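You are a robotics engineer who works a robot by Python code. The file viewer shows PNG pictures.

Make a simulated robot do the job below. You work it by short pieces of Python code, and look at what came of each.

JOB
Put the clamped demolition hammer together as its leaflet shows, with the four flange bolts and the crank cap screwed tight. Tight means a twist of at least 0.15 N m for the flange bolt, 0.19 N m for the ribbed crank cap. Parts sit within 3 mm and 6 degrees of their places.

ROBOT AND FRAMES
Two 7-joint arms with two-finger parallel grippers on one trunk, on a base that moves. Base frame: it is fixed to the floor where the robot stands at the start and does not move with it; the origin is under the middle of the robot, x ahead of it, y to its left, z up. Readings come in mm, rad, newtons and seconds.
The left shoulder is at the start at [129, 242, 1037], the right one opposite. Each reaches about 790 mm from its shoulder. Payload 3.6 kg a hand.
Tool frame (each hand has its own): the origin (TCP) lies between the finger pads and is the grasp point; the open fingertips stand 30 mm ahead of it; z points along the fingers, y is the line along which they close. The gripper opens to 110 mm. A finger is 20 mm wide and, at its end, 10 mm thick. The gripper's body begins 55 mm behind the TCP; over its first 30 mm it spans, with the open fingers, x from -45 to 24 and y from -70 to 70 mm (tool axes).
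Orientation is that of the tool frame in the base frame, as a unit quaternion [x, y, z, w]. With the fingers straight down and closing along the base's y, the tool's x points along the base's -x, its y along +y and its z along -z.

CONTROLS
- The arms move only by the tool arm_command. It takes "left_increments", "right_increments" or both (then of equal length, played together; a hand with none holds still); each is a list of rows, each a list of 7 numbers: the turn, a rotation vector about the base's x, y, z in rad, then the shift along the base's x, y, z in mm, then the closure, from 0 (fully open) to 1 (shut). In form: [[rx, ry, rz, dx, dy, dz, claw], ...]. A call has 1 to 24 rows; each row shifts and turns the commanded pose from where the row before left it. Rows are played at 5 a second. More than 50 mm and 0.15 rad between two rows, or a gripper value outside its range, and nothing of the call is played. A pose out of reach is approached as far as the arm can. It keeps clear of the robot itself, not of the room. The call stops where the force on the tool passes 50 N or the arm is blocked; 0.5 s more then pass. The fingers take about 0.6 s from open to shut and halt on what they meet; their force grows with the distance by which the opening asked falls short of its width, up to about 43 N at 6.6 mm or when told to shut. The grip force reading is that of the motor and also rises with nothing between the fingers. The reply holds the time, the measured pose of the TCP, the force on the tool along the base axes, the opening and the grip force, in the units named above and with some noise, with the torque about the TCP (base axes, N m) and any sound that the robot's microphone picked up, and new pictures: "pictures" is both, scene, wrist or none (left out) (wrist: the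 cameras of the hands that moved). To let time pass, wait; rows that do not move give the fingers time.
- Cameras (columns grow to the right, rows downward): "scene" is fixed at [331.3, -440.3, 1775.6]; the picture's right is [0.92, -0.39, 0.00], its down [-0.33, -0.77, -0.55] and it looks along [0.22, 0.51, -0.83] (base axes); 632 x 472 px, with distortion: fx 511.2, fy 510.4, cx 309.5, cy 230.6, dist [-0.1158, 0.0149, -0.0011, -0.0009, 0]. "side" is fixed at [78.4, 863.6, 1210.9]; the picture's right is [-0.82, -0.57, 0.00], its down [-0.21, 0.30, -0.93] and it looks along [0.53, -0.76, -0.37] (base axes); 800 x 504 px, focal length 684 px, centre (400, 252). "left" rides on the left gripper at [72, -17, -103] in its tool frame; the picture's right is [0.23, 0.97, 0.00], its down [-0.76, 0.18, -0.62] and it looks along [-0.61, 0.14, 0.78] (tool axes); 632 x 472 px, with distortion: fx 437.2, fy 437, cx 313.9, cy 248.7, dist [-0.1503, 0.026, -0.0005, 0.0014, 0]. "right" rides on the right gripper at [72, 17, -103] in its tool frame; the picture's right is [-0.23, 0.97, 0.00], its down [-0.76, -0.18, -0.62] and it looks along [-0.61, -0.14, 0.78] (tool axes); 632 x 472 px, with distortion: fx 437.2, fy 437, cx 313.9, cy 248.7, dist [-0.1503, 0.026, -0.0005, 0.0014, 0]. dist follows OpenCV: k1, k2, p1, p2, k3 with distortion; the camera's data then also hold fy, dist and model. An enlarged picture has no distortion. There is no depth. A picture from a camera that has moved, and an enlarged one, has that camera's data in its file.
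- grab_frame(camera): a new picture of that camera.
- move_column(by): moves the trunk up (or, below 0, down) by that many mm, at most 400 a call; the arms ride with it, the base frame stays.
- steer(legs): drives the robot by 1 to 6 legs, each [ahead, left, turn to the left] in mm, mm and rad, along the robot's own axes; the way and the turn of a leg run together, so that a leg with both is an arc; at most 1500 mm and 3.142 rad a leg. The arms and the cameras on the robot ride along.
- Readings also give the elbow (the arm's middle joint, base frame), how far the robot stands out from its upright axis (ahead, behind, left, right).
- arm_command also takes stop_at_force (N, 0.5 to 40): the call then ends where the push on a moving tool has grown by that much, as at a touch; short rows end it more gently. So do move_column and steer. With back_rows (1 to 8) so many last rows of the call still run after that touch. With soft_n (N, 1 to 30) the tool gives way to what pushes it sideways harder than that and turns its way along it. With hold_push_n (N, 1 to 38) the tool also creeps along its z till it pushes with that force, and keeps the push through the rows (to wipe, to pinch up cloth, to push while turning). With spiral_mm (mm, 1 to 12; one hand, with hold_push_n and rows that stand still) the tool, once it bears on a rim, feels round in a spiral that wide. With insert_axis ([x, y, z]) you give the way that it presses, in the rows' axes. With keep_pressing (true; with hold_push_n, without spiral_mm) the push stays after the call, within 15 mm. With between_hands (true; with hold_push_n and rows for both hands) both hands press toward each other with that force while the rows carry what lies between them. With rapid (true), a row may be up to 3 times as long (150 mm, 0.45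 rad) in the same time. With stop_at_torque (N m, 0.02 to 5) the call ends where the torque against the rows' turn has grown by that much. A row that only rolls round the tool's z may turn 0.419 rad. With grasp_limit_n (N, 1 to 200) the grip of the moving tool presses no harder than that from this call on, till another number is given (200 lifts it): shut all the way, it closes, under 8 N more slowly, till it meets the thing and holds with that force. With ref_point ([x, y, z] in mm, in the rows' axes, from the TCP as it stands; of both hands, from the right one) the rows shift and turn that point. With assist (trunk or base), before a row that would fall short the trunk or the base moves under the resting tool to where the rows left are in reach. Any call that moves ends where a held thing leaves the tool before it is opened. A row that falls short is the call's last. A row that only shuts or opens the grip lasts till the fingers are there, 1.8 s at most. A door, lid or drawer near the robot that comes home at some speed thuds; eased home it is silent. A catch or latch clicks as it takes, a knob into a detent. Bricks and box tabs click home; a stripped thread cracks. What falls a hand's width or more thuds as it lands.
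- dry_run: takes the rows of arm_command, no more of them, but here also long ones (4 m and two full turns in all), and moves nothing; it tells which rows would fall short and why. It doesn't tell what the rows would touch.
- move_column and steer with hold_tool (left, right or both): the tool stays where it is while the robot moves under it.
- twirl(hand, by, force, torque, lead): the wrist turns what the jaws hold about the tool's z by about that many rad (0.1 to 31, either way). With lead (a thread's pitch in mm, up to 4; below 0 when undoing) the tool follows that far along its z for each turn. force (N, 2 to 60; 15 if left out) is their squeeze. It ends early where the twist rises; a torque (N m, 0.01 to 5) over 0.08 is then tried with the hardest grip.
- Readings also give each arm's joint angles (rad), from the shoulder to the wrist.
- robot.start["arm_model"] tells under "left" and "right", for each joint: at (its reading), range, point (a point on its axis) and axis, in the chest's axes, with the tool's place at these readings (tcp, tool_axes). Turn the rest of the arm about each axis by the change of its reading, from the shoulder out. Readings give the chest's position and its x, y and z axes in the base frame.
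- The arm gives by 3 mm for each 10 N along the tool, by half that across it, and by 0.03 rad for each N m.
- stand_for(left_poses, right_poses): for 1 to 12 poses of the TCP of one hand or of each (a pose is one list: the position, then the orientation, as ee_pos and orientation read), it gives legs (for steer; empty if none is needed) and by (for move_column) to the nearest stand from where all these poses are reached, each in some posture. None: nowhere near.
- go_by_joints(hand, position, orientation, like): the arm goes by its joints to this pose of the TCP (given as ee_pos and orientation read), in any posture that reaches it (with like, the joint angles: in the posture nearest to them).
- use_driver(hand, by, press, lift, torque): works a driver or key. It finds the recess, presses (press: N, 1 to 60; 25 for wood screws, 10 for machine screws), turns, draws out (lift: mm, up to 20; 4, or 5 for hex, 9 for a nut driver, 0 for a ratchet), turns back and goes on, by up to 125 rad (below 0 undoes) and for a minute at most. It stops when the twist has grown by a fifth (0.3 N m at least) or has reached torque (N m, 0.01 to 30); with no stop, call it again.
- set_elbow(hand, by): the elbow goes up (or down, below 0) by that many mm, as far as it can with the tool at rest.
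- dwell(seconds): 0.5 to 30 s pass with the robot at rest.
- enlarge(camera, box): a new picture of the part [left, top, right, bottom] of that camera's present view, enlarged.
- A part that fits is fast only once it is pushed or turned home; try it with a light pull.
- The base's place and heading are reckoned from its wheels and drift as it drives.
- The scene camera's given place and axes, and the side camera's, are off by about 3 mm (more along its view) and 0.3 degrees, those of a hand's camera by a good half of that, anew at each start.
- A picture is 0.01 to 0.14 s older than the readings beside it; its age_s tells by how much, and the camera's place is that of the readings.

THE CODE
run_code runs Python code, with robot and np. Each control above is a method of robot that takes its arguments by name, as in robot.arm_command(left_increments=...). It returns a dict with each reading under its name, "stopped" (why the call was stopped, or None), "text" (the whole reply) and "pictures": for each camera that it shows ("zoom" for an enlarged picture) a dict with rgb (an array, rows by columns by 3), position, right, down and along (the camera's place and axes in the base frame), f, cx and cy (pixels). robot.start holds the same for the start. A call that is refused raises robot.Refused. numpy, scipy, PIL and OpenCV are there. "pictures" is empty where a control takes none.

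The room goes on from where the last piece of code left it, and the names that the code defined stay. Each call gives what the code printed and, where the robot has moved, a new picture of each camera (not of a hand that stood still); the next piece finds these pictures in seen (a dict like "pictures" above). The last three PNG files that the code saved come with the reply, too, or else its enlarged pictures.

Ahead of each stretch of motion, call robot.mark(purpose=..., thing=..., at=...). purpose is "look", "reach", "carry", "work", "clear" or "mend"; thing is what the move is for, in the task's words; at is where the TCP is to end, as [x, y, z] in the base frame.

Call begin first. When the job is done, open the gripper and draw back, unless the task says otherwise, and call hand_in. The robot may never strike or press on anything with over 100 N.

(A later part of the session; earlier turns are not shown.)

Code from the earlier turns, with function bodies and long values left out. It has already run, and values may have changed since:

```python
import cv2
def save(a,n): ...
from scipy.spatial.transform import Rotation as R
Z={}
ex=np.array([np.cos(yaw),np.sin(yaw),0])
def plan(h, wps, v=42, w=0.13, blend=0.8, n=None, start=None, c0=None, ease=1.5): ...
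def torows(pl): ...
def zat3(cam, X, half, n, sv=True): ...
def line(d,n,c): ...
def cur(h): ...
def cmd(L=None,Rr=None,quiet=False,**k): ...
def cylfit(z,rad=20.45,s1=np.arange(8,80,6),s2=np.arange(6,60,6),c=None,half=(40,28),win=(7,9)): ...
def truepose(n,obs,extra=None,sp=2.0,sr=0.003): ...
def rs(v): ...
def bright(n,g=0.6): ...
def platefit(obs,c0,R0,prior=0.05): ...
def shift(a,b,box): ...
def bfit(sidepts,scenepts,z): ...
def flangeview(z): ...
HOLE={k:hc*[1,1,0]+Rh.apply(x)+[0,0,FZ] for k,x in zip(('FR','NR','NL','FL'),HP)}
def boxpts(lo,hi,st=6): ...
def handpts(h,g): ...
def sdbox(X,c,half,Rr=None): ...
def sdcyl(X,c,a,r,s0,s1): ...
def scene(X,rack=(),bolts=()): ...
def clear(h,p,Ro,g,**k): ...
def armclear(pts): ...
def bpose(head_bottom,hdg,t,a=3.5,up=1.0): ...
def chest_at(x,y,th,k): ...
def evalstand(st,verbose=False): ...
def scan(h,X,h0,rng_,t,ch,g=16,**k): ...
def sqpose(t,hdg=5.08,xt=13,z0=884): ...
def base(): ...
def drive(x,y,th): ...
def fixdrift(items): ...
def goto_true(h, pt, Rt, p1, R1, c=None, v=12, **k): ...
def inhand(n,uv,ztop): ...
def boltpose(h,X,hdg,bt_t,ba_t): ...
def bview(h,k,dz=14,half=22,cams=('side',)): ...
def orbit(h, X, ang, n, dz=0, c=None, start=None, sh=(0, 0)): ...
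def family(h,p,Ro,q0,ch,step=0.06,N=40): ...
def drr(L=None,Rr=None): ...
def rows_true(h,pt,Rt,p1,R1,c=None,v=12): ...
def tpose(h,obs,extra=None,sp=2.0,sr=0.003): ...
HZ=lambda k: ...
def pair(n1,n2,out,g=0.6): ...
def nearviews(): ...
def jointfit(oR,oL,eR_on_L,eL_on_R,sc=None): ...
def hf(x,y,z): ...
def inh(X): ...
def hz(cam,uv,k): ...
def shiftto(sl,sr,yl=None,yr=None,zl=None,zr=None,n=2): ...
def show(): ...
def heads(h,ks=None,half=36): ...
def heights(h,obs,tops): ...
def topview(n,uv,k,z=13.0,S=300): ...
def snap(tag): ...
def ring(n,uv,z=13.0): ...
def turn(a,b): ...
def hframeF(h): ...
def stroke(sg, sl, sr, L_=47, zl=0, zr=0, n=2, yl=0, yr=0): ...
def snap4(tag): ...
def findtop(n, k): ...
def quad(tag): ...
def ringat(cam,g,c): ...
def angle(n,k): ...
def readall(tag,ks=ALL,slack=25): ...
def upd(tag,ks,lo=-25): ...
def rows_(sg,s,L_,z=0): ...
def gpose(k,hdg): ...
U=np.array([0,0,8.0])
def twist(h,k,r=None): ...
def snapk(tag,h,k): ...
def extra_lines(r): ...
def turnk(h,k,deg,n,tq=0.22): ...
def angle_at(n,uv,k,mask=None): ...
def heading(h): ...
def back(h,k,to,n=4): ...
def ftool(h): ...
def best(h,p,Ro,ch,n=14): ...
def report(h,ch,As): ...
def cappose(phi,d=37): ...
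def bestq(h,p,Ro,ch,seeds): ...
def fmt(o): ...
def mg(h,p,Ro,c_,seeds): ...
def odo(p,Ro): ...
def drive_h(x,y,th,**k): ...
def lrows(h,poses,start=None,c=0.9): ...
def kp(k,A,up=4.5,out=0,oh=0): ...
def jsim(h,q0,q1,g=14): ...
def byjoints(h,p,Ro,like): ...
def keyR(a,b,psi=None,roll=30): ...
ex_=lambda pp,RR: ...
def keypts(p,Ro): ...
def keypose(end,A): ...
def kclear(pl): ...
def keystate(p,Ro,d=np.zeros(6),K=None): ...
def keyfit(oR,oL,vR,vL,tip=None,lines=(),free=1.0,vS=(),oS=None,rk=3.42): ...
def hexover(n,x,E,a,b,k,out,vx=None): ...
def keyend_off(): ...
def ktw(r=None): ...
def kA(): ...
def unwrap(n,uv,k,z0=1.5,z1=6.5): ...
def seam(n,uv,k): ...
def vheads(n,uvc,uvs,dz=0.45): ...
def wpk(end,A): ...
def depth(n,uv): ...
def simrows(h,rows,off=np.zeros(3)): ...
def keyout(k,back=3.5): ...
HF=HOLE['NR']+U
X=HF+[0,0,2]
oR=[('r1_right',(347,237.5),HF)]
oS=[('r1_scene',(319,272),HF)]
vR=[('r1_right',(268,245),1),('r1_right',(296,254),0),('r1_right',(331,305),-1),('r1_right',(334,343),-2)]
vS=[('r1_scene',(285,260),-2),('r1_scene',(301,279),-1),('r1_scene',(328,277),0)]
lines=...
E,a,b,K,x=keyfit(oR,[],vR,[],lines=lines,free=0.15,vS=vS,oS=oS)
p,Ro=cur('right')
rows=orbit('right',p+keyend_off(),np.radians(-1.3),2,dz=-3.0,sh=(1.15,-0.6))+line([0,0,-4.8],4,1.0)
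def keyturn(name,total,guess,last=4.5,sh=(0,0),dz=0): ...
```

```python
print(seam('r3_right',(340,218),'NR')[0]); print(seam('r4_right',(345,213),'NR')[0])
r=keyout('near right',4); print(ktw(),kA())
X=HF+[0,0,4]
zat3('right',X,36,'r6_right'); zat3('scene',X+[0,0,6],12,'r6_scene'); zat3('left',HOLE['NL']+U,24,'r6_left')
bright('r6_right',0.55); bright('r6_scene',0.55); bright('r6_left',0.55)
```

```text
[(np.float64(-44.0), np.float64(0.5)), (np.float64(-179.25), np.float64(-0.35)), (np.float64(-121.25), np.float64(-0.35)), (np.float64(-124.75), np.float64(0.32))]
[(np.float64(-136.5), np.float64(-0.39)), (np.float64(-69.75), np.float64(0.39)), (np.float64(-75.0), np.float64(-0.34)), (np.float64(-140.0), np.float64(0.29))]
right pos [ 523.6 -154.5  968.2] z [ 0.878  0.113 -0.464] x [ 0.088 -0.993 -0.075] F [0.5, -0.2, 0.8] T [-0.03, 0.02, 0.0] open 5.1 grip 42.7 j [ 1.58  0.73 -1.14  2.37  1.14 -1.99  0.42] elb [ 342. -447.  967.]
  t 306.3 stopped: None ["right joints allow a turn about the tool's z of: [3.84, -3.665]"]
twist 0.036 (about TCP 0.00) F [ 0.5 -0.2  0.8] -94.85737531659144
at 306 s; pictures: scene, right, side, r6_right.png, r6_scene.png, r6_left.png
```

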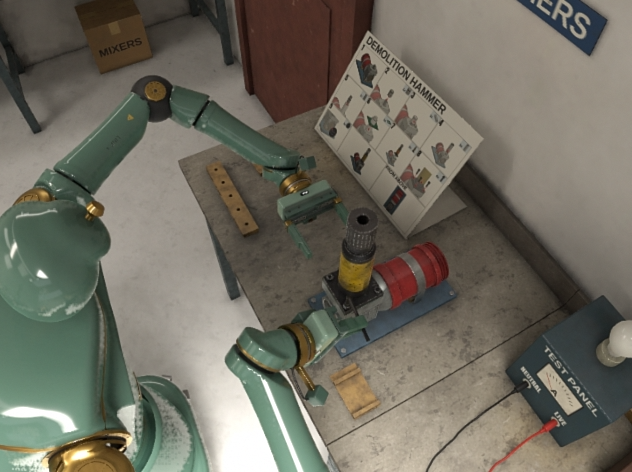

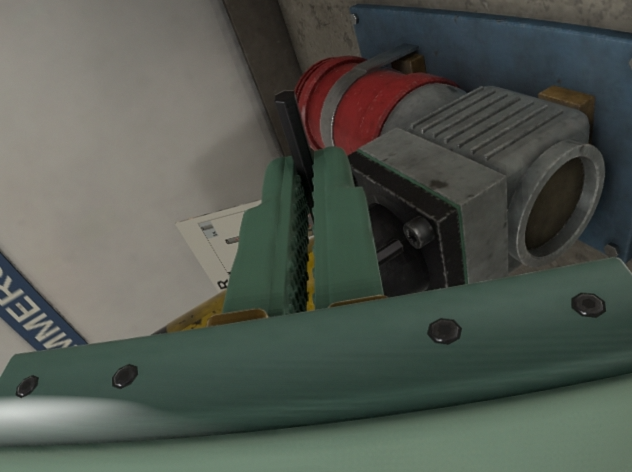

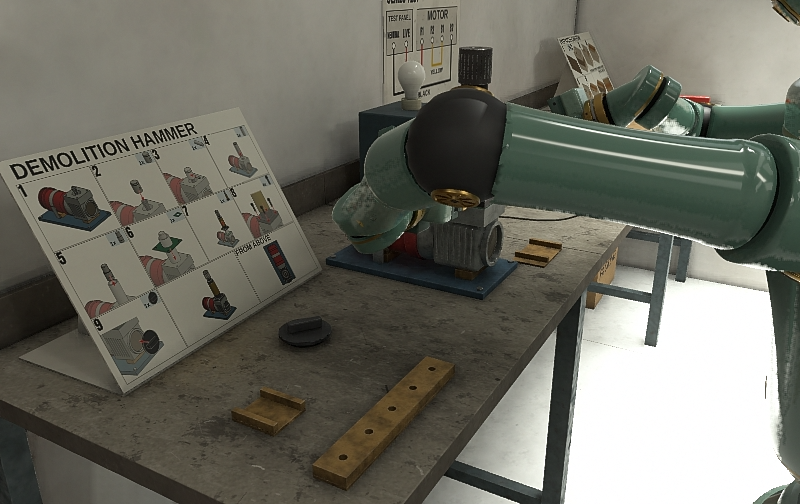

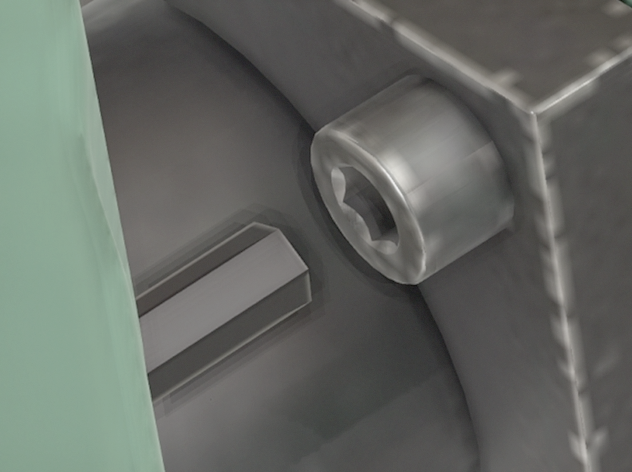

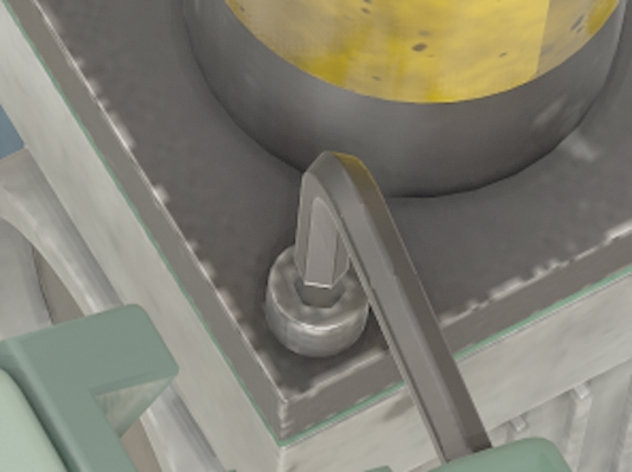

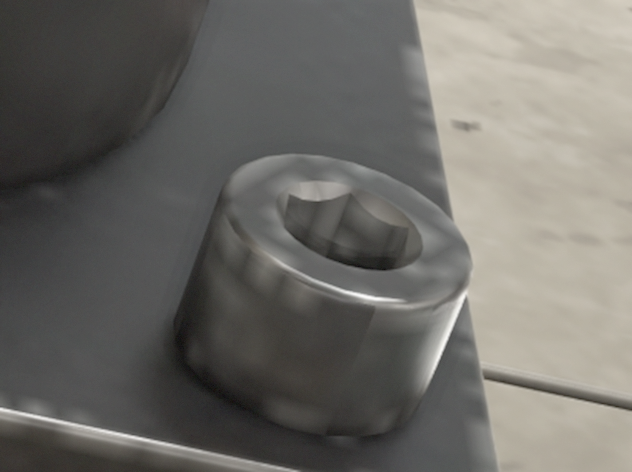

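```python
print(vheads('r6_left',(347,230),[(290,195),(350,194),(408,230)]), vheads('r6_left',(347,230),[(290,195),(350,194),(408,230)],0.1))
oR=[('r6_right',(368,207),HF)]
oS=[('r6_scene',(319,287),HF)]
vR=[('r6_right',(254,223),1),('r6_right',(279,230),0),('r6_right',(307,270),-1),('r6_right',(311,300),-2)]
vS=[('r6_scene',(304,283),-1),('r6_scene',(332,287),0)]
lines=[('r6_right',(139,319),0),('r6_right',(136,299),1),('r6_right',(153,403),-2),('r6_right',(148,373),-1),('r6_scene',(465,455),'long')]
E,a,b,K,x=keyfit(oR,[],vR,[],lines=lines,free=0.6,vS=vS,oS=oS); print(E-HF); print(K)
KH=K; off=x[:3].copy()
for A in (-91.5,-151.5):
    A0=kA(); Am=min(A,-104)
    wps=[wpk(HOLE['NR']*0.7+HOLE['NL']*0.3-12*ex+[0,0,17],A0*.5+Am*.5),wpk(HOLE['NR']*0.25+HOLE['NL']*0.75-10*ex+[0,0,17],Am),wpk(HOLE['NL']+[0,0,12.5],A)]
    pl=plan('right',wps,v=20,w=0.08); print(A,len(pl[0]),kclear((pl[0]+off,pl[1])))
    rows=torows(pl); st=(pl[0][-1],pl[1][-1]); rows2=orbit('right',HOLE['NL']-off,np.radians(-28),4,start=st,dz=-8)
    print(drr(None,rows+rows2)); print(kclear(simrows('right',rows+rows2,off)))
    P,Q=simrows('right',rows+rows2,off); pl_,Rl=cur('left'); Fl,Bl=handpts('left',92); PL=pl_+Rl.apply(np.vstack([Fl,Bl]))
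    from scipy.spatial import cKDTree
    tr=cKDTree(PL); F_,B_=handpts('right',6)
    print('to left hand',[round(tr.query(np.vstack([P[i]+Q[i].apply(np.vstack([F_,B_])),keypts(P[i],Q[i])]))[0].min()) for i in range(len(P))])
```

```text
[(np.float64(16.7), np.float64(3.89)), (np.float64(26.0), np.float64(4.34)), (np.float64(35.2), np.float64(4.09))] [(np.float64(25.1), np.float64(3.58)), (np.float64(27.2), np.float64(3.71)), (np.float64(28.4), np.float64(3.65))]
eR [ 0.136 -0.183  0.728  0.     0.     0.001] eL [ 0.  0.  0. -0.  0.  0.] key [ 0.063 -0.003  0.029  0.023 -0.007 -0.007 -0.18  -0.38 ]
res [0.1, 0.2, 0.2, 0.0, 0.3, -0.2, -0.0, 0.1, 0.1, -0.1, -0.3, 0.3, 0.5, -0.3, -0.6, 0.2, 0.2, -0.3, -0.1, -0.2, 0.1]
end [551.76  -92.919 924.037] A -94.4 b [ 0.01  -0.005 -1.   ]
[-0.41  -0.45   7.937]
{'a': array([ 0.983,  0.007, -0.183]), 'b': array([0.082, 0.877, 0.473]), 'bend': array([-58.169,  -0.787,  36.985])}
-91.5 9 h52/h12 h50/h13 h45/b12 h42/b11 b32/b12 b24/b11 b15/b9 b8/b5 b5/b4
every row is in reach
h52/h12 h50/h13 h45/b12 h42/b11 b32/b12 b24/b11 b15/b9 b8/b5 b5/b4 b11/b7 b16/h5 b21/h3 b26/h1
to left hand [112, 108, 97, 81, 66, 57, 52, 48, 47, 47, 47, 47, 47]
-151.5 16 h52/h12 h51/h13 h49/b12 h47/b11 h46/b11 h47/b11 h48/b12 h50/b13 h52/b11 h53/b10 b53/b9 b53/b9 b54/b11 b53/b12 b48/h10 b45/h9
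right hand would fall short: row 18, 19 (row 18: joint 2, 5 at its end (1 is at the shoulder); short by 6.0 mm and 0.07 rad; no clear posture reaches the last pose from here; it does with the base 71.0 mm ahead and 71.0 to the left; it does with the tool turned by [0.262, 0.052, 0.017] rad about the base axes; with assist the robot looks for a place from which the rows are in reach)
h52/h12 h51/h13 h49/b12 h47/b11 h46/b11 h47/b11 h48/b12 h50/b13 h52/b11 h53/b10 b53/b9 b53/b9 b54/b11 b53/b12 b48/h10 b45/h9 h48/h7 h47/h5 h46/h3 h45/h1
to left hand [112, 111, 107, 104, 100, 97, 94, 91, 86, 81, 77, 70, 65, 58, 48, 44, 36, 28, 22, 11]
at 306 s; pictures: scene, side
```

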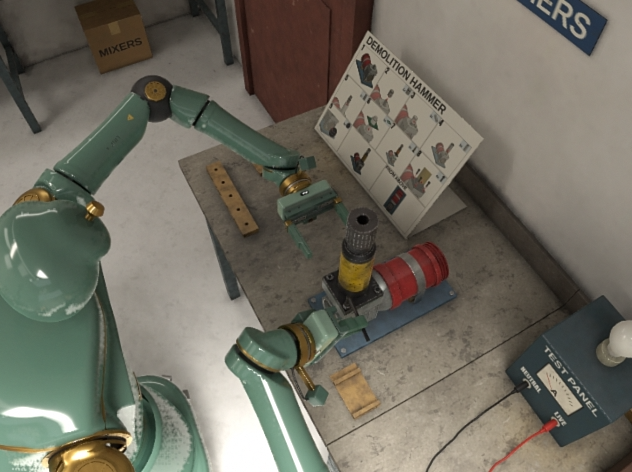

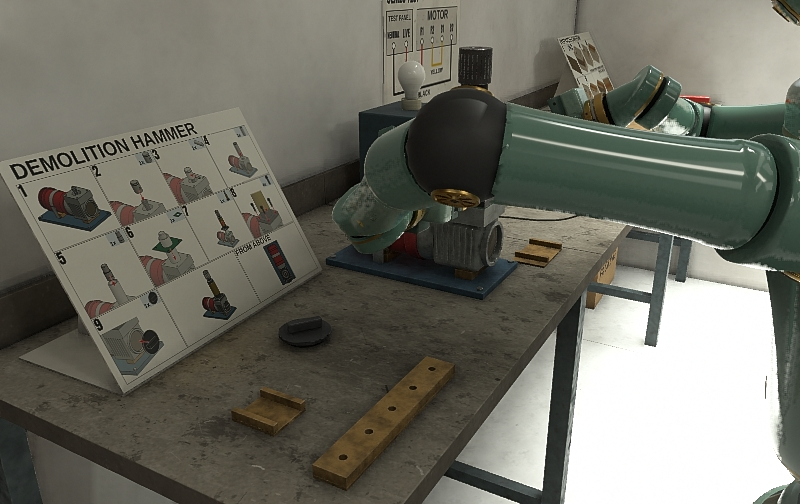

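```python
A=-94; A0=kA(); Am=-100
wps=[wpk(HOLE['NR']*0.7+HOLE['NL']*0.3-12*ex+[0,0,17],A0*.5+Am*.5),wpk(HOLE['NR']*0.2+HOLE['NL']*0.8-10*ex+[0,0,16],Am),wpk(HOLE['NL']+[-0.5,0,12.5],A,)[:3]+(0.6,)]
pl=plan('right',wps,v=20,w=0.08); rows=torows(pl)
print(kclear((pl[0]+off,pl[1])))
p1,R1=keypose(HOLE['NL']+[0,0,4],A); F_,B_=handpts('right',6); print(scene(p1+R1.apply(np.vstack([F_,B_])),bolts=['NR']))
t=drr(None,rows); print(t); assert 'every row' in t
robot.mark(purpose='reach',thing='flange bolt (near left) with the hex key',at=[float(v) for v in pl[0][-1]])
r=cmd(Rr=rows)
HF=HOLE['NL']+U; X=HF+[0,0,2]
zat3('right',X,30,'r1_right'); zat3('scene',X+[0,0,6],12,'r1_scene'); zat3('left',X,30,'r1_left')
bright('r1_right',0.55); bright('r1_scene',0.55); bright('r1_left',0.55)
```

```text
h52/h12 h49/h13 h43/b12 b37/b11 b26/h12 b18/b10 b10/b7 b8/b5
{'barrel': np.float64(7.1314787856287545), 'housing': np.float64(22.481746922285552), 'motor': np.float64(103.43298891506853), 'table': np.float64(170.43661551482242), 'rack': np.float64(332.28386575551053), 'NR': np.float64(10.256512420894962)}
every row is in reach
right pos [519.5 -88.9 966. ] z [ 0.873  0.119 -0.472] x [ 0.089 -0.992 -0.085] F [-0.3, -0.5, 0.0] T [0.02, 0.0, 0.0] open 5.1 grip 43.2 j [ 1.62  0.49 -1.22  2.28  1.19 -2.18  0.6 ] elb [ 376. -385.  965.]
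  t 308.0 stopped: None ["right joints allow a turn about the tool's z of: [3.665, -4.363]"]
at 308 s; pictures: scene, right, side, r1_right.png, r1_scene.png, r1_left.png
```

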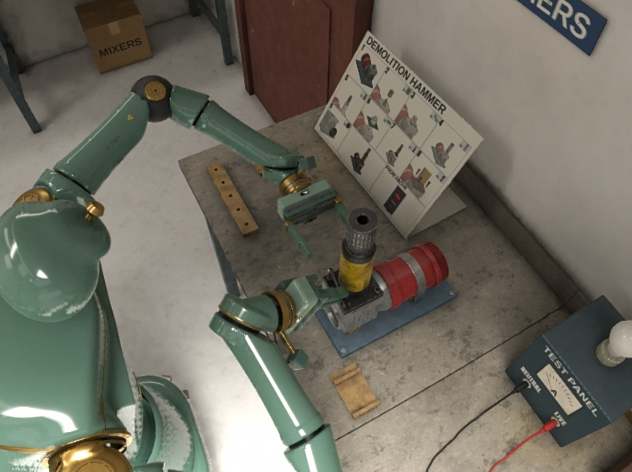

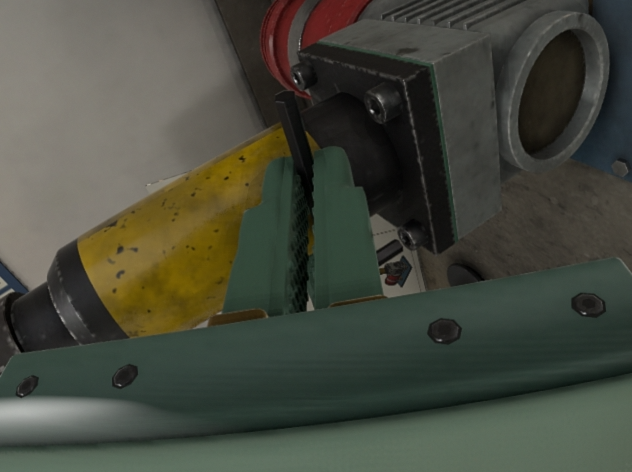

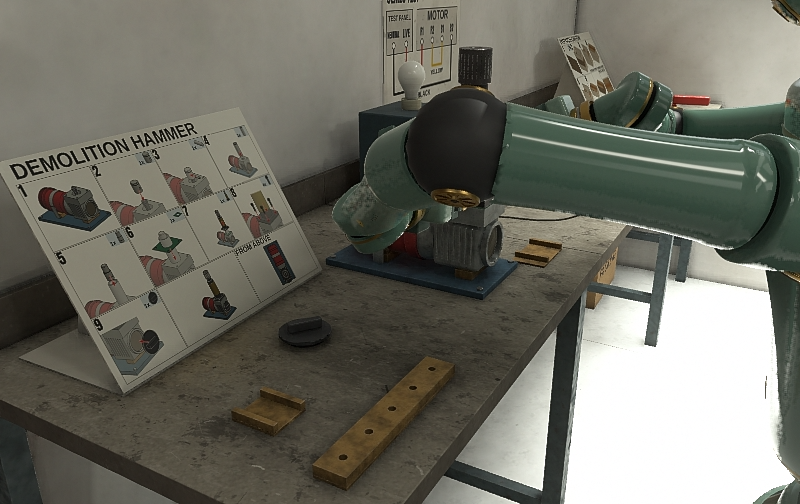

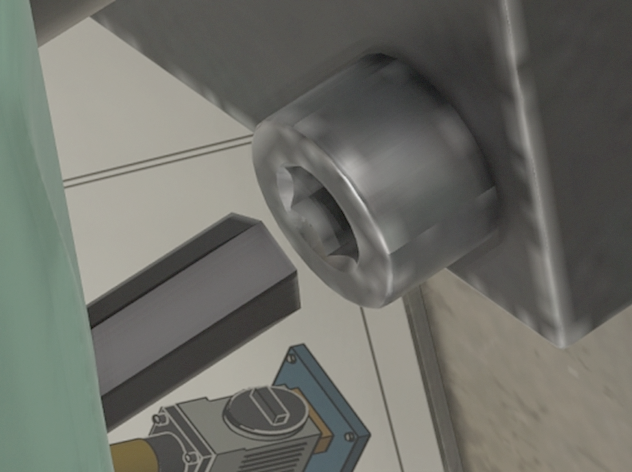

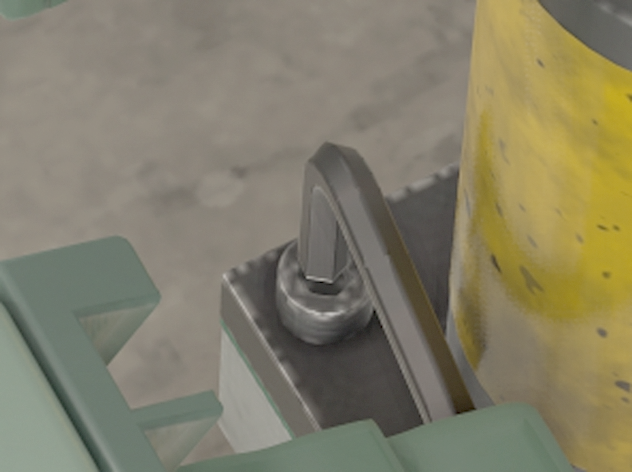

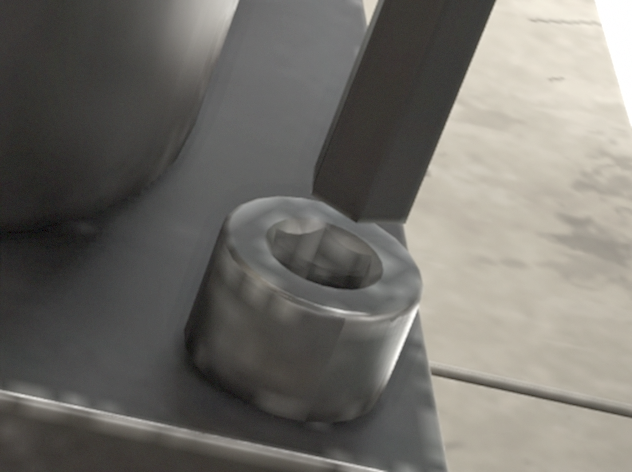

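```python
oR=[('r1_right',(321.5,213),HF)]
oL=[('r1_left',(324,257),HF)]
oS=[('r1_scene',(325,278),HF)]
vR=[('r1_right',(233,212),1),('r1_right',(261,222),0),('r1_right',(297,271),-1),('r1_right',(300,308),-2)]
vL=[('r1_left',(312,193),2),('r1_left',(355,221),3),('r1_left',(406,222),4)]
vS=[('r1_scene',(306,277),-1),('r1_scene',(332,281),0)]
lines=[('r1_right',(92,329),0),('r1_right',(88,305),1),('r1_right',(108,433),-2),('r1_right',(102,396),-1),('r1_left',(496,0),4),('r1_left',(441,0),3),('r1_scene',(448,410),'long')]
E,a,b,K,x=keyfit(oR,oL,vR,vL,lines=lines,free=0.15,vS=vS,oS=oS); print(E-HF); print(K)
hexover('r1_right',x,E,a,b,'NL','o1',27); hexover('r1_left',x,E,a,b,'NL','o2',27)
```

```text
eR [-0.81   0.17  -0.384 -0.001  0.002  0.003] eL [ 0.722 -0.011 -1.539  0.     0.     0.   ] key [ 0.017 -0.003  0.018 -0.002 -0.001  0.    -0.251 -0.634]
res [1.1, -0.4, 0.6, -0.4, 0.7, -1.0, -0.3, 0.5, 0.3, 0.2, -0.4, -0.1, -0.1, 0.0, -0.6, 0.1, 0.4, 0.3, -0.3, 0.1, 0.1, 0.1, -0.3, 0.5, 0.4, -0.1, -0.3, -0.2, 0.5, -0.3, 0.8]
end [545.778 -26.454 920.883] A -94.1 b [-0.004  0.003 -1.   ]
[-0.54   0.175  4.783]
{'a': array([ 0.983,  0.007, -0.182]), 'b': array([0.081, 0.878, 0.471]), 'bend': array([-58.164,  -0.788,  36.939])}
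at 308 s; pictures: o1.png, o2.png
```

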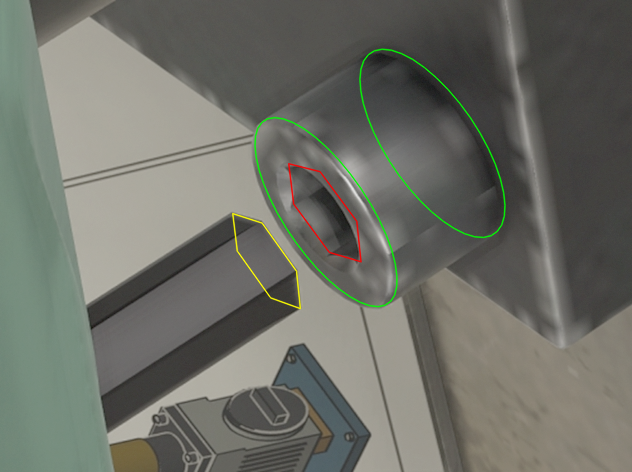

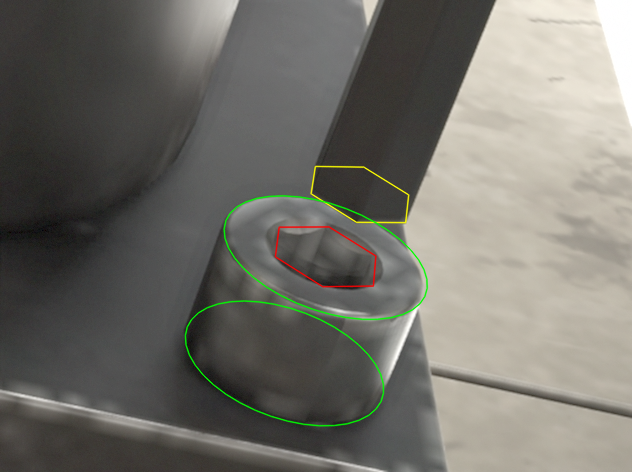

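```python
KH=K
p,Ro=cur('right')
rows=orbit('right',p+keyend_off(),np.radians(0.3),2,dz=-3.4,sh=(0.55,-0.2))+line([0,0,-5.0],4,1.0)
r=cmd(Rr=rows,stop_at_force=3)
print(ktw(),kA())
zat3('right',X,30,'r3_right'); zat3('left',X,30,'r3_left')
bright('r3_right',0.55); bright('r3_left',0.55)
```

```text
right pos [519.7 -87.9 960.4] z [ 0.878  0.121 -0.462] x [ 0.093 -0.992 -0.084] F [-0.2, 0.1, -0.1] T [-0.01, 0.0, -0.03] open 5.2 grip 43.1 j [ 1.61  0.5  -1.23  2.28  1.15 -2.16  0.58] elb [ 374. -382.  961.]
  t 309.7 stopped: stopped in row 6 (right hand): the force on the tool changed by as much as was asked; the commanded pose now lies on the row's line, as far along as the tool got ["right joints allow a turn about the tool's z of: [3.665, -4.363]"]
twist -0.045 (about TCP -0.03) F [-0.2  0.1 -0.1] -94.10797942516044
at 310 s; pictures: scene, right, side, r3_right.png, r3_left.png
```

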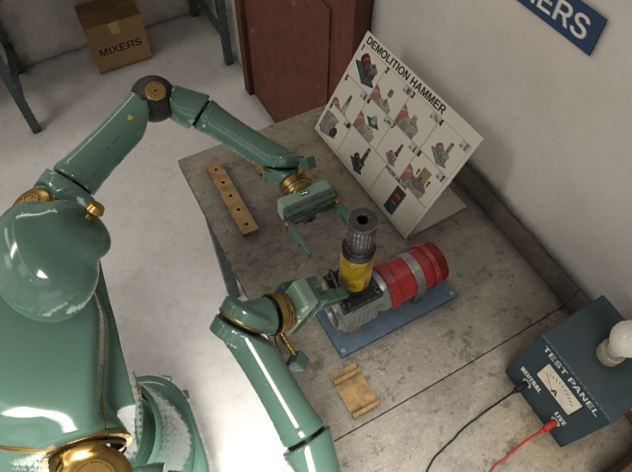

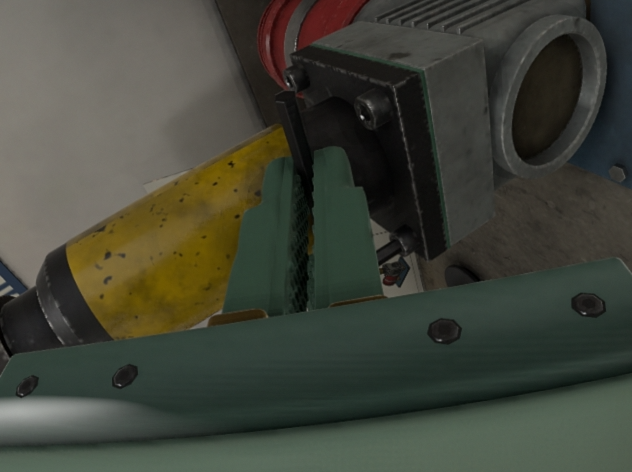

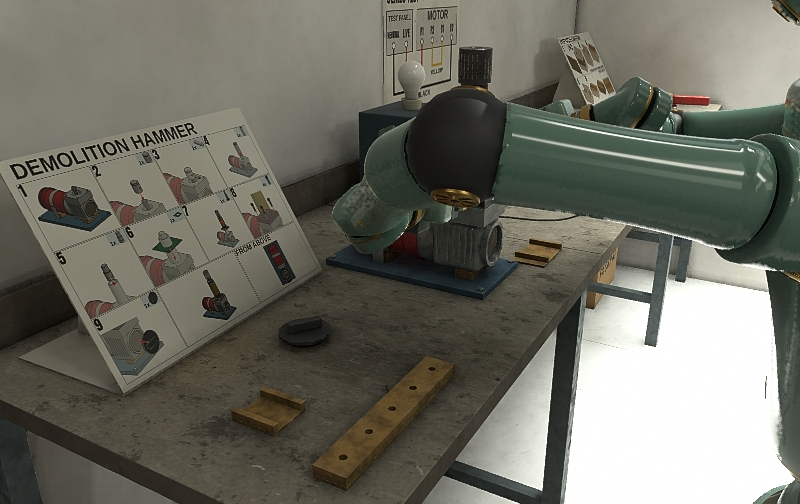

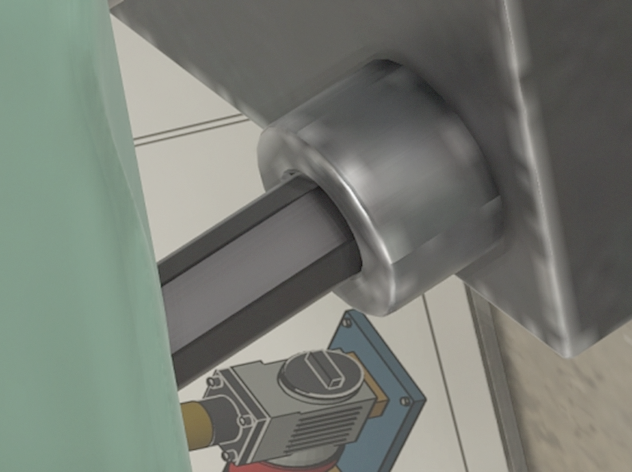

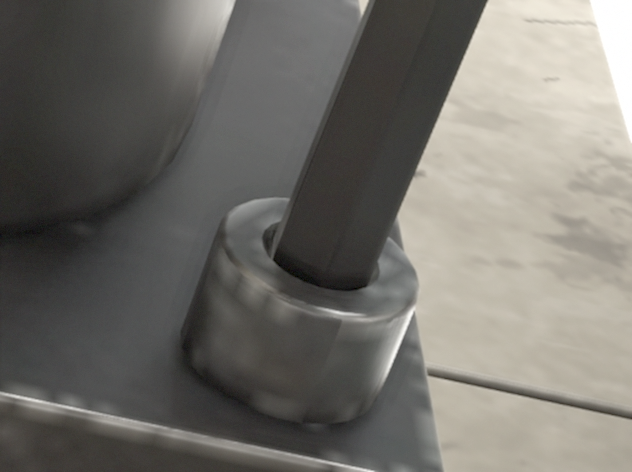

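```python
print(depth('r3_right',(326,222)))
oR=[('r3_right',(326,222),HF)]
oL=[('r3_left',(320,258),HF)]
vL=[('r3_left',(274,248),2),('r3_left',(326,273),3)]
lines=[('r3_right',(163,288),0),('r3_right',(318,186),0),('r3_right',(158,264),1),('r3_right',(295,174),1),('r3_right',(178,391),-2),('r3_right',(355,273),-2),('r3_right',(172,355),-1),('r3_right',(352,239),-1),('r3_left',(487,0),4),('r3_left',(377,262),4),('r3_left',(435,0),3),('r3_left',(369,0),1)]
E,a,b,K,x=keyfit(oR,oL,[],vL,lines=lines,free=0.15); print(E-HF); print(K)
hexover('r3_right',x,E,a,b,'NL','o1',27); hexover('r3_left',x,E,a,b,'NL','o2',27)
```

```text
(np.float64(0.629485589840222), np.float64(0.2972574712487498))
eR [-1.843 -1.913 -0.041  0.     0.002  0.   ] eL [ 0.287 -0.176 -1.5   -0.    -0.002 -0.   ] key [-0.013 -0.005 -0.016  0.011 -0.001  0.003  0.     0.   ]
res [1.3, 0.6, -0.8, -1.1, 1.7, -0.4, -1.6, 1.3, -0.1, 0.4, -0.5, -0.0, -0.3, 0.3, -0.4, -0.7, -0.3, 0.1, -0.3, -0.3]
end [545.874 -27.345 916.308] A -94.2 b [ 0.019  0.008 -1.   ]
[-0.443 -0.716  0.208]
{'a': array([ 0.984,  0.012, -0.181]), 'b': array([0.078, 0.873, 0.481]), 'bend': array([-58.186,  -1.058,  36.863])}
at 310 s; pictures: o1.png, o2.png
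```

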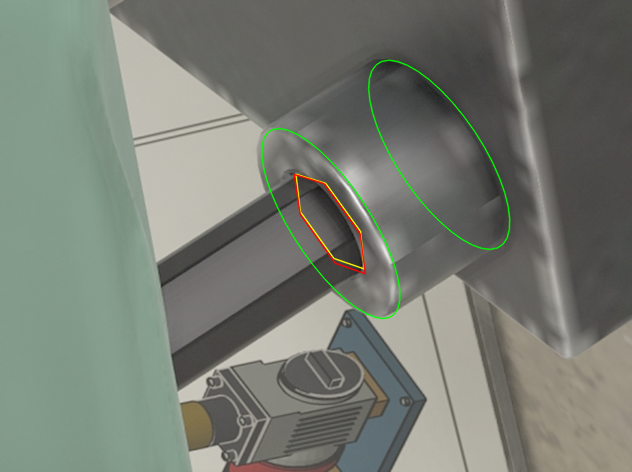

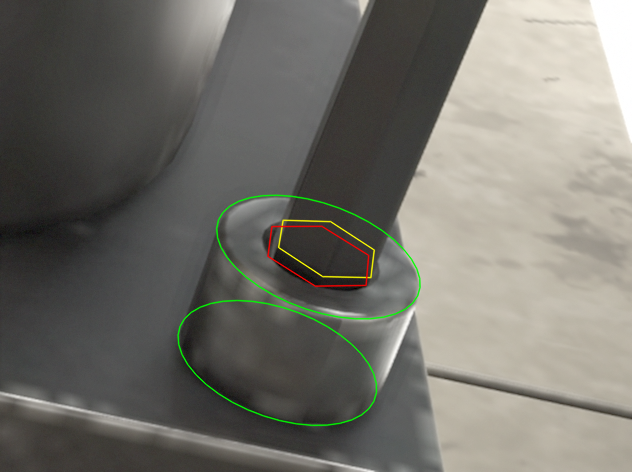

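```python
def contrast(n,box,out,sc=4):
    im=Z[n]['rgb'][box[1]:box[3],box[0]:box[2]].astype(float); im=np.log(im+2); lo,hi=np.percentile(im,1),np.percentile(im,90)
    save(cv2.resize(np.clip((im-lo)/(hi-lo)*255,0,255).astype(np.uint8),None,fx=sc,fy=sc,interpolation=cv2.INTER_CUBIC),out+'.png')
zat3('scene',X+[0,0,6],12,'r3_scene'); bright('r3_scene',0.55)
contrast('r3_left',(240,190,410,310),'c1'); contrast('r3_right',(250,150,410,300),'c2')
```

```text
at 310 s; pictures: r3_scene.png, c1.png, c2.png
```

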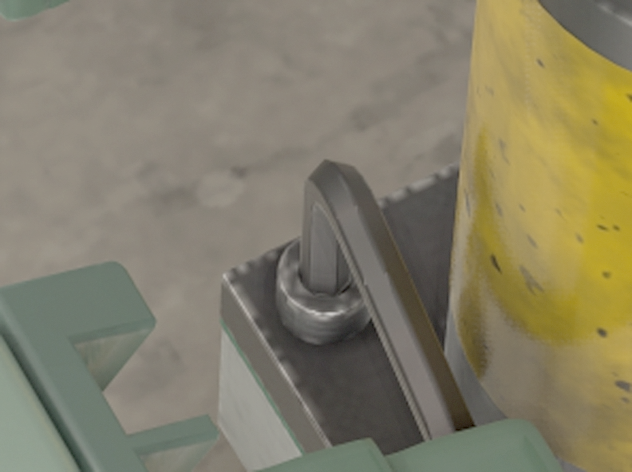

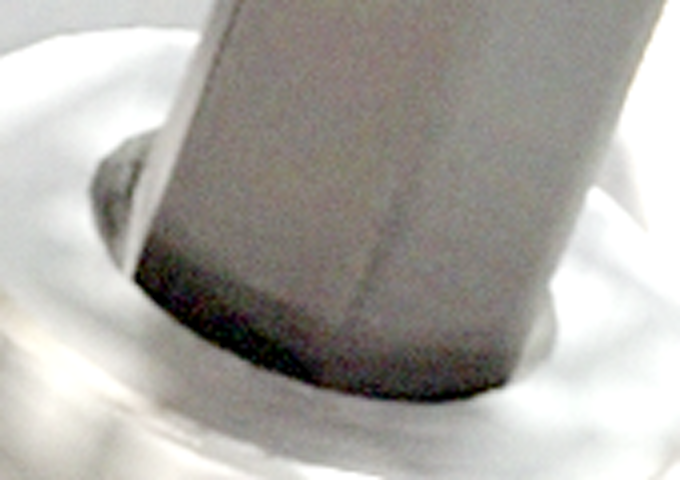

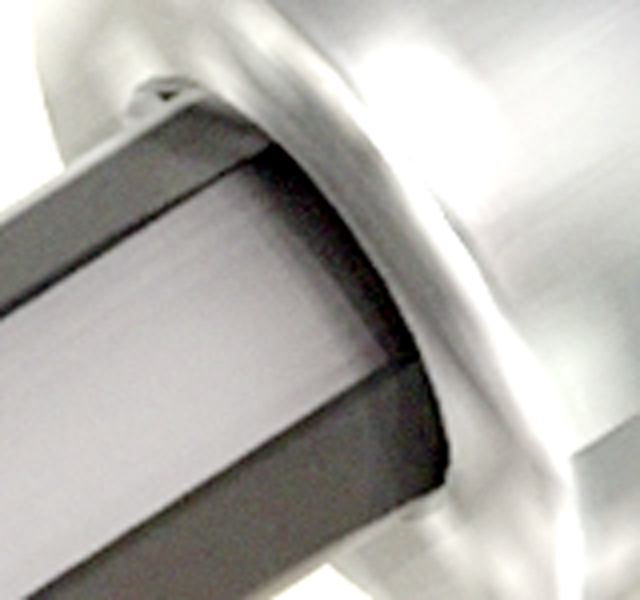

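```python
p,Ro=cur('right')
rows=orbit('right',p+keyend_off(),np.radians(1.0),1,dz=-0.2,sh=(0.35,-0.25))+line([0,0,-3.0],3,1.0)
r=cmd(Rr=rows,stop_at_force=4)
print(ktw(),kA())
zat3('right',X,30,'r3_right'); zat3('left',X,30,'r3_left')
bright('r3_right',0.55); bright('r3_left',0.55)
```

```text
right pos [520.3 -89.3 958.4] z [ 0.873  0.138 -0.468] x [ 0.108 -0.99  -0.089] F [0.8, -0.8, 0.5] T [-0.02, 0.0, -0.04] open 5.1 grip 42.8 j [ 1.6   0.51 -1.23  2.28  1.13 -2.12  0.55] elb [ 370. -389.  962.]
  t 310.9 stopped: None ["right joints allow a turn about the tool's z of: [3.665, -4.363]"]
twist 0.031 (about TCP -0.04) F [ 0.8 -0.8  0.5] -93.1597077412877
at 311 s; pictures: scene, side, r3_right.png, r3_left.png
```

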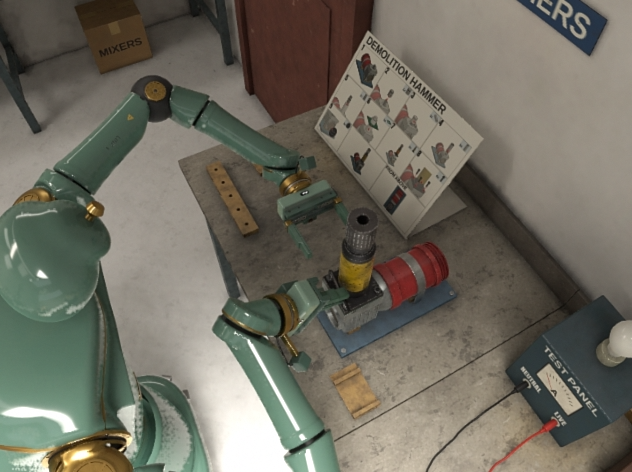

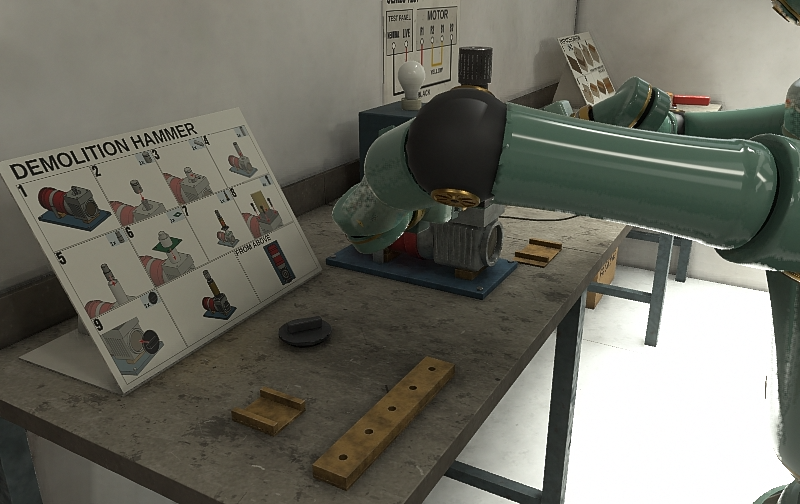

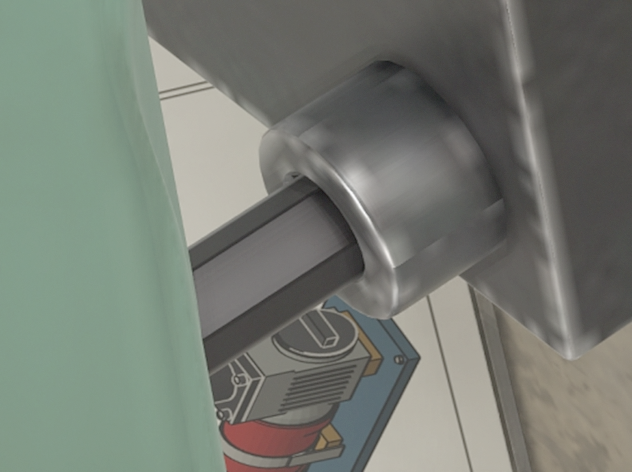

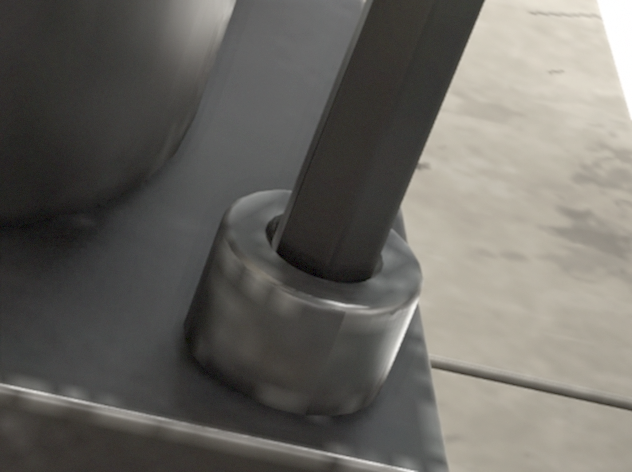

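```python
print(depth('r3_right',(327,224)), seam('r3_left',(324,250),'NL')[0])
r=keyturn('near left',20,17,dz=-1.0)
print(ktw(),kA())
zat3('right',X,30,'r4_right'); zat3('left',X,30,'r4_left')
bright('r4_right',0.55); bright('r4_left',0.55)
```

```text
(np.float64(2.784790484890183), np.float64(0.38931690411657016)) [(np.float64(146.25), np.float64(0.93)), (np.float64(25.0), np.float64(0.39)), (np.float64(133.75), np.float64(0.38)), (np.float64(102.25), np.float64(0.3))]
every row is in reach
right pos [499.5 -73.9 956.3] z [ 0.855 -0.232 -0.463] x [-0.301 -0.95  -0.081] F [3.1, -2.5, 2.3] T [-0.15, -0.07, 0.16] open 5.2 grip 43.3 j [ 2.02  0.25 -1.64  2.14  1.86 -2.72  1.65] elb [ 401. -310. 1071.]
  t 313.4 stopped: None ["right joints allow a turn about the tool's z of: [1.396, -4.712]"]
twist 0.429 (about TCP 0.16) F [ 3.1 -2.5  2.3] -117.04271641619833
at 313 s; pictures: scene, right, side, r4_right.png, r4_left.png
```

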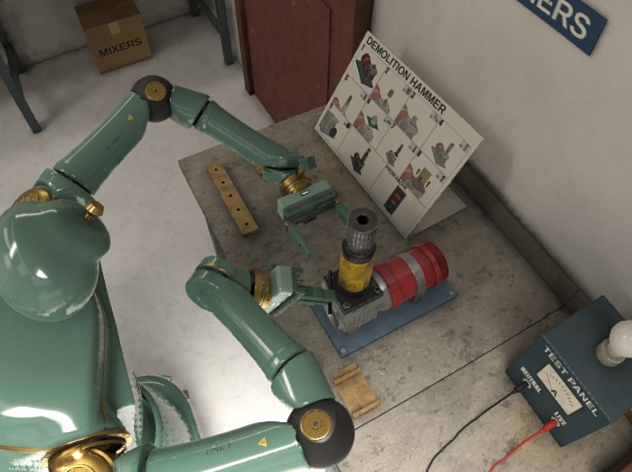

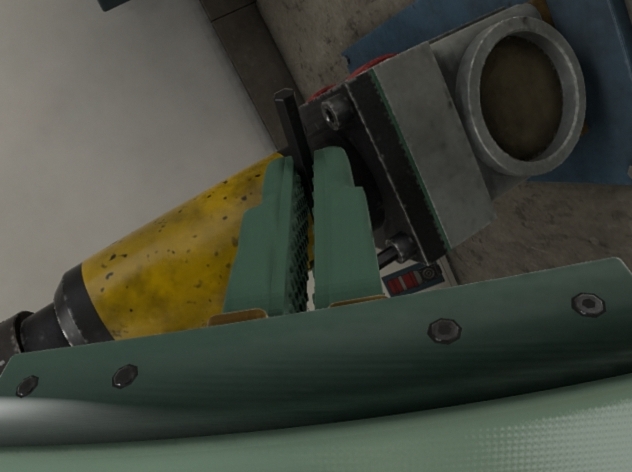

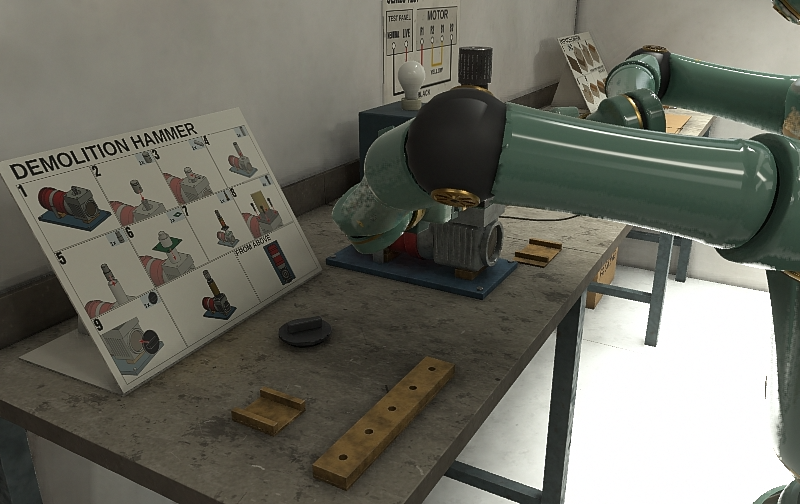

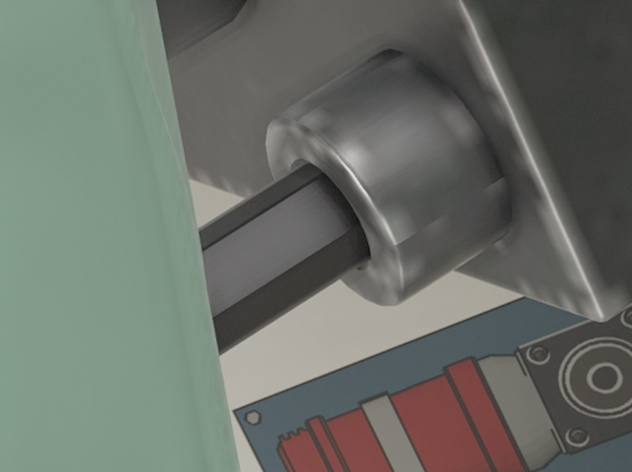

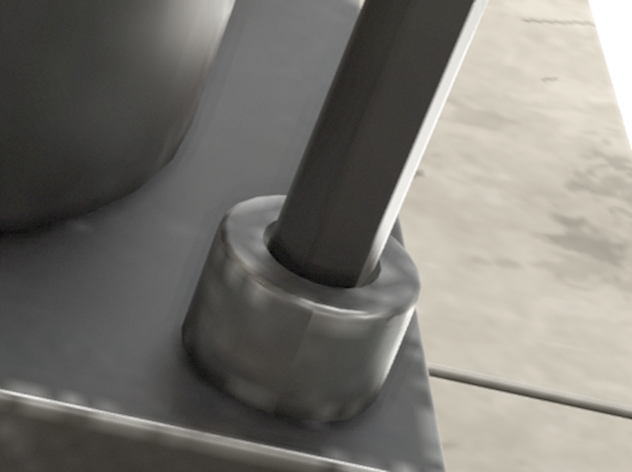

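```python
print(seam('r4_left',(321,256),'NL')[0])
r=keyout('near left',3.5); print(ktw(),kA())
X=HF+[0,0,4]
zat3('right',X,36,'r6_right'); zat3('left',X,36,'r6_left')
p,Ro=cur('right'); tipw=p+Ro.apply(KH['bend']+91.4*KH['a']); zat3('right',tipw,36,'r7_right')
bright('r6_right',0.55); bright('r6_left',0.55); bright('r7_right',0.55)
```

```text
[(np.float64(146.75), np.float64(0.92)), (np.float64(143.0), np.float64(0.72)), (np.float64(18.25), np.float64(0.28)), (np.float64(85.75), np.float64(0.26))]
right pos [500.8 -76.4 966.1] z [ 0.863 -0.183 -0.472] x [-0.25  -0.965 -0.084] F [-0.2, 0.1, 0.9] T [-0.01, -0.01, 0.0] open 5.2 grip 43.1 j [ 2.1   0.29 -1.66  2.17  1.75 -2.53  1.48] elb [ 398. -322. 1092.]
  t 314.8 stopped: None ["right joints allow a turn about the tool's z of: [1.571, -4.538]"]
twist -0.015 (about TCP 0.00) F [-0.2  0.1  0.9] -113.91309019922349
at 315 s; pictures: scene, right, side, r6_right.png, r6_left.png, r7_right.png
```

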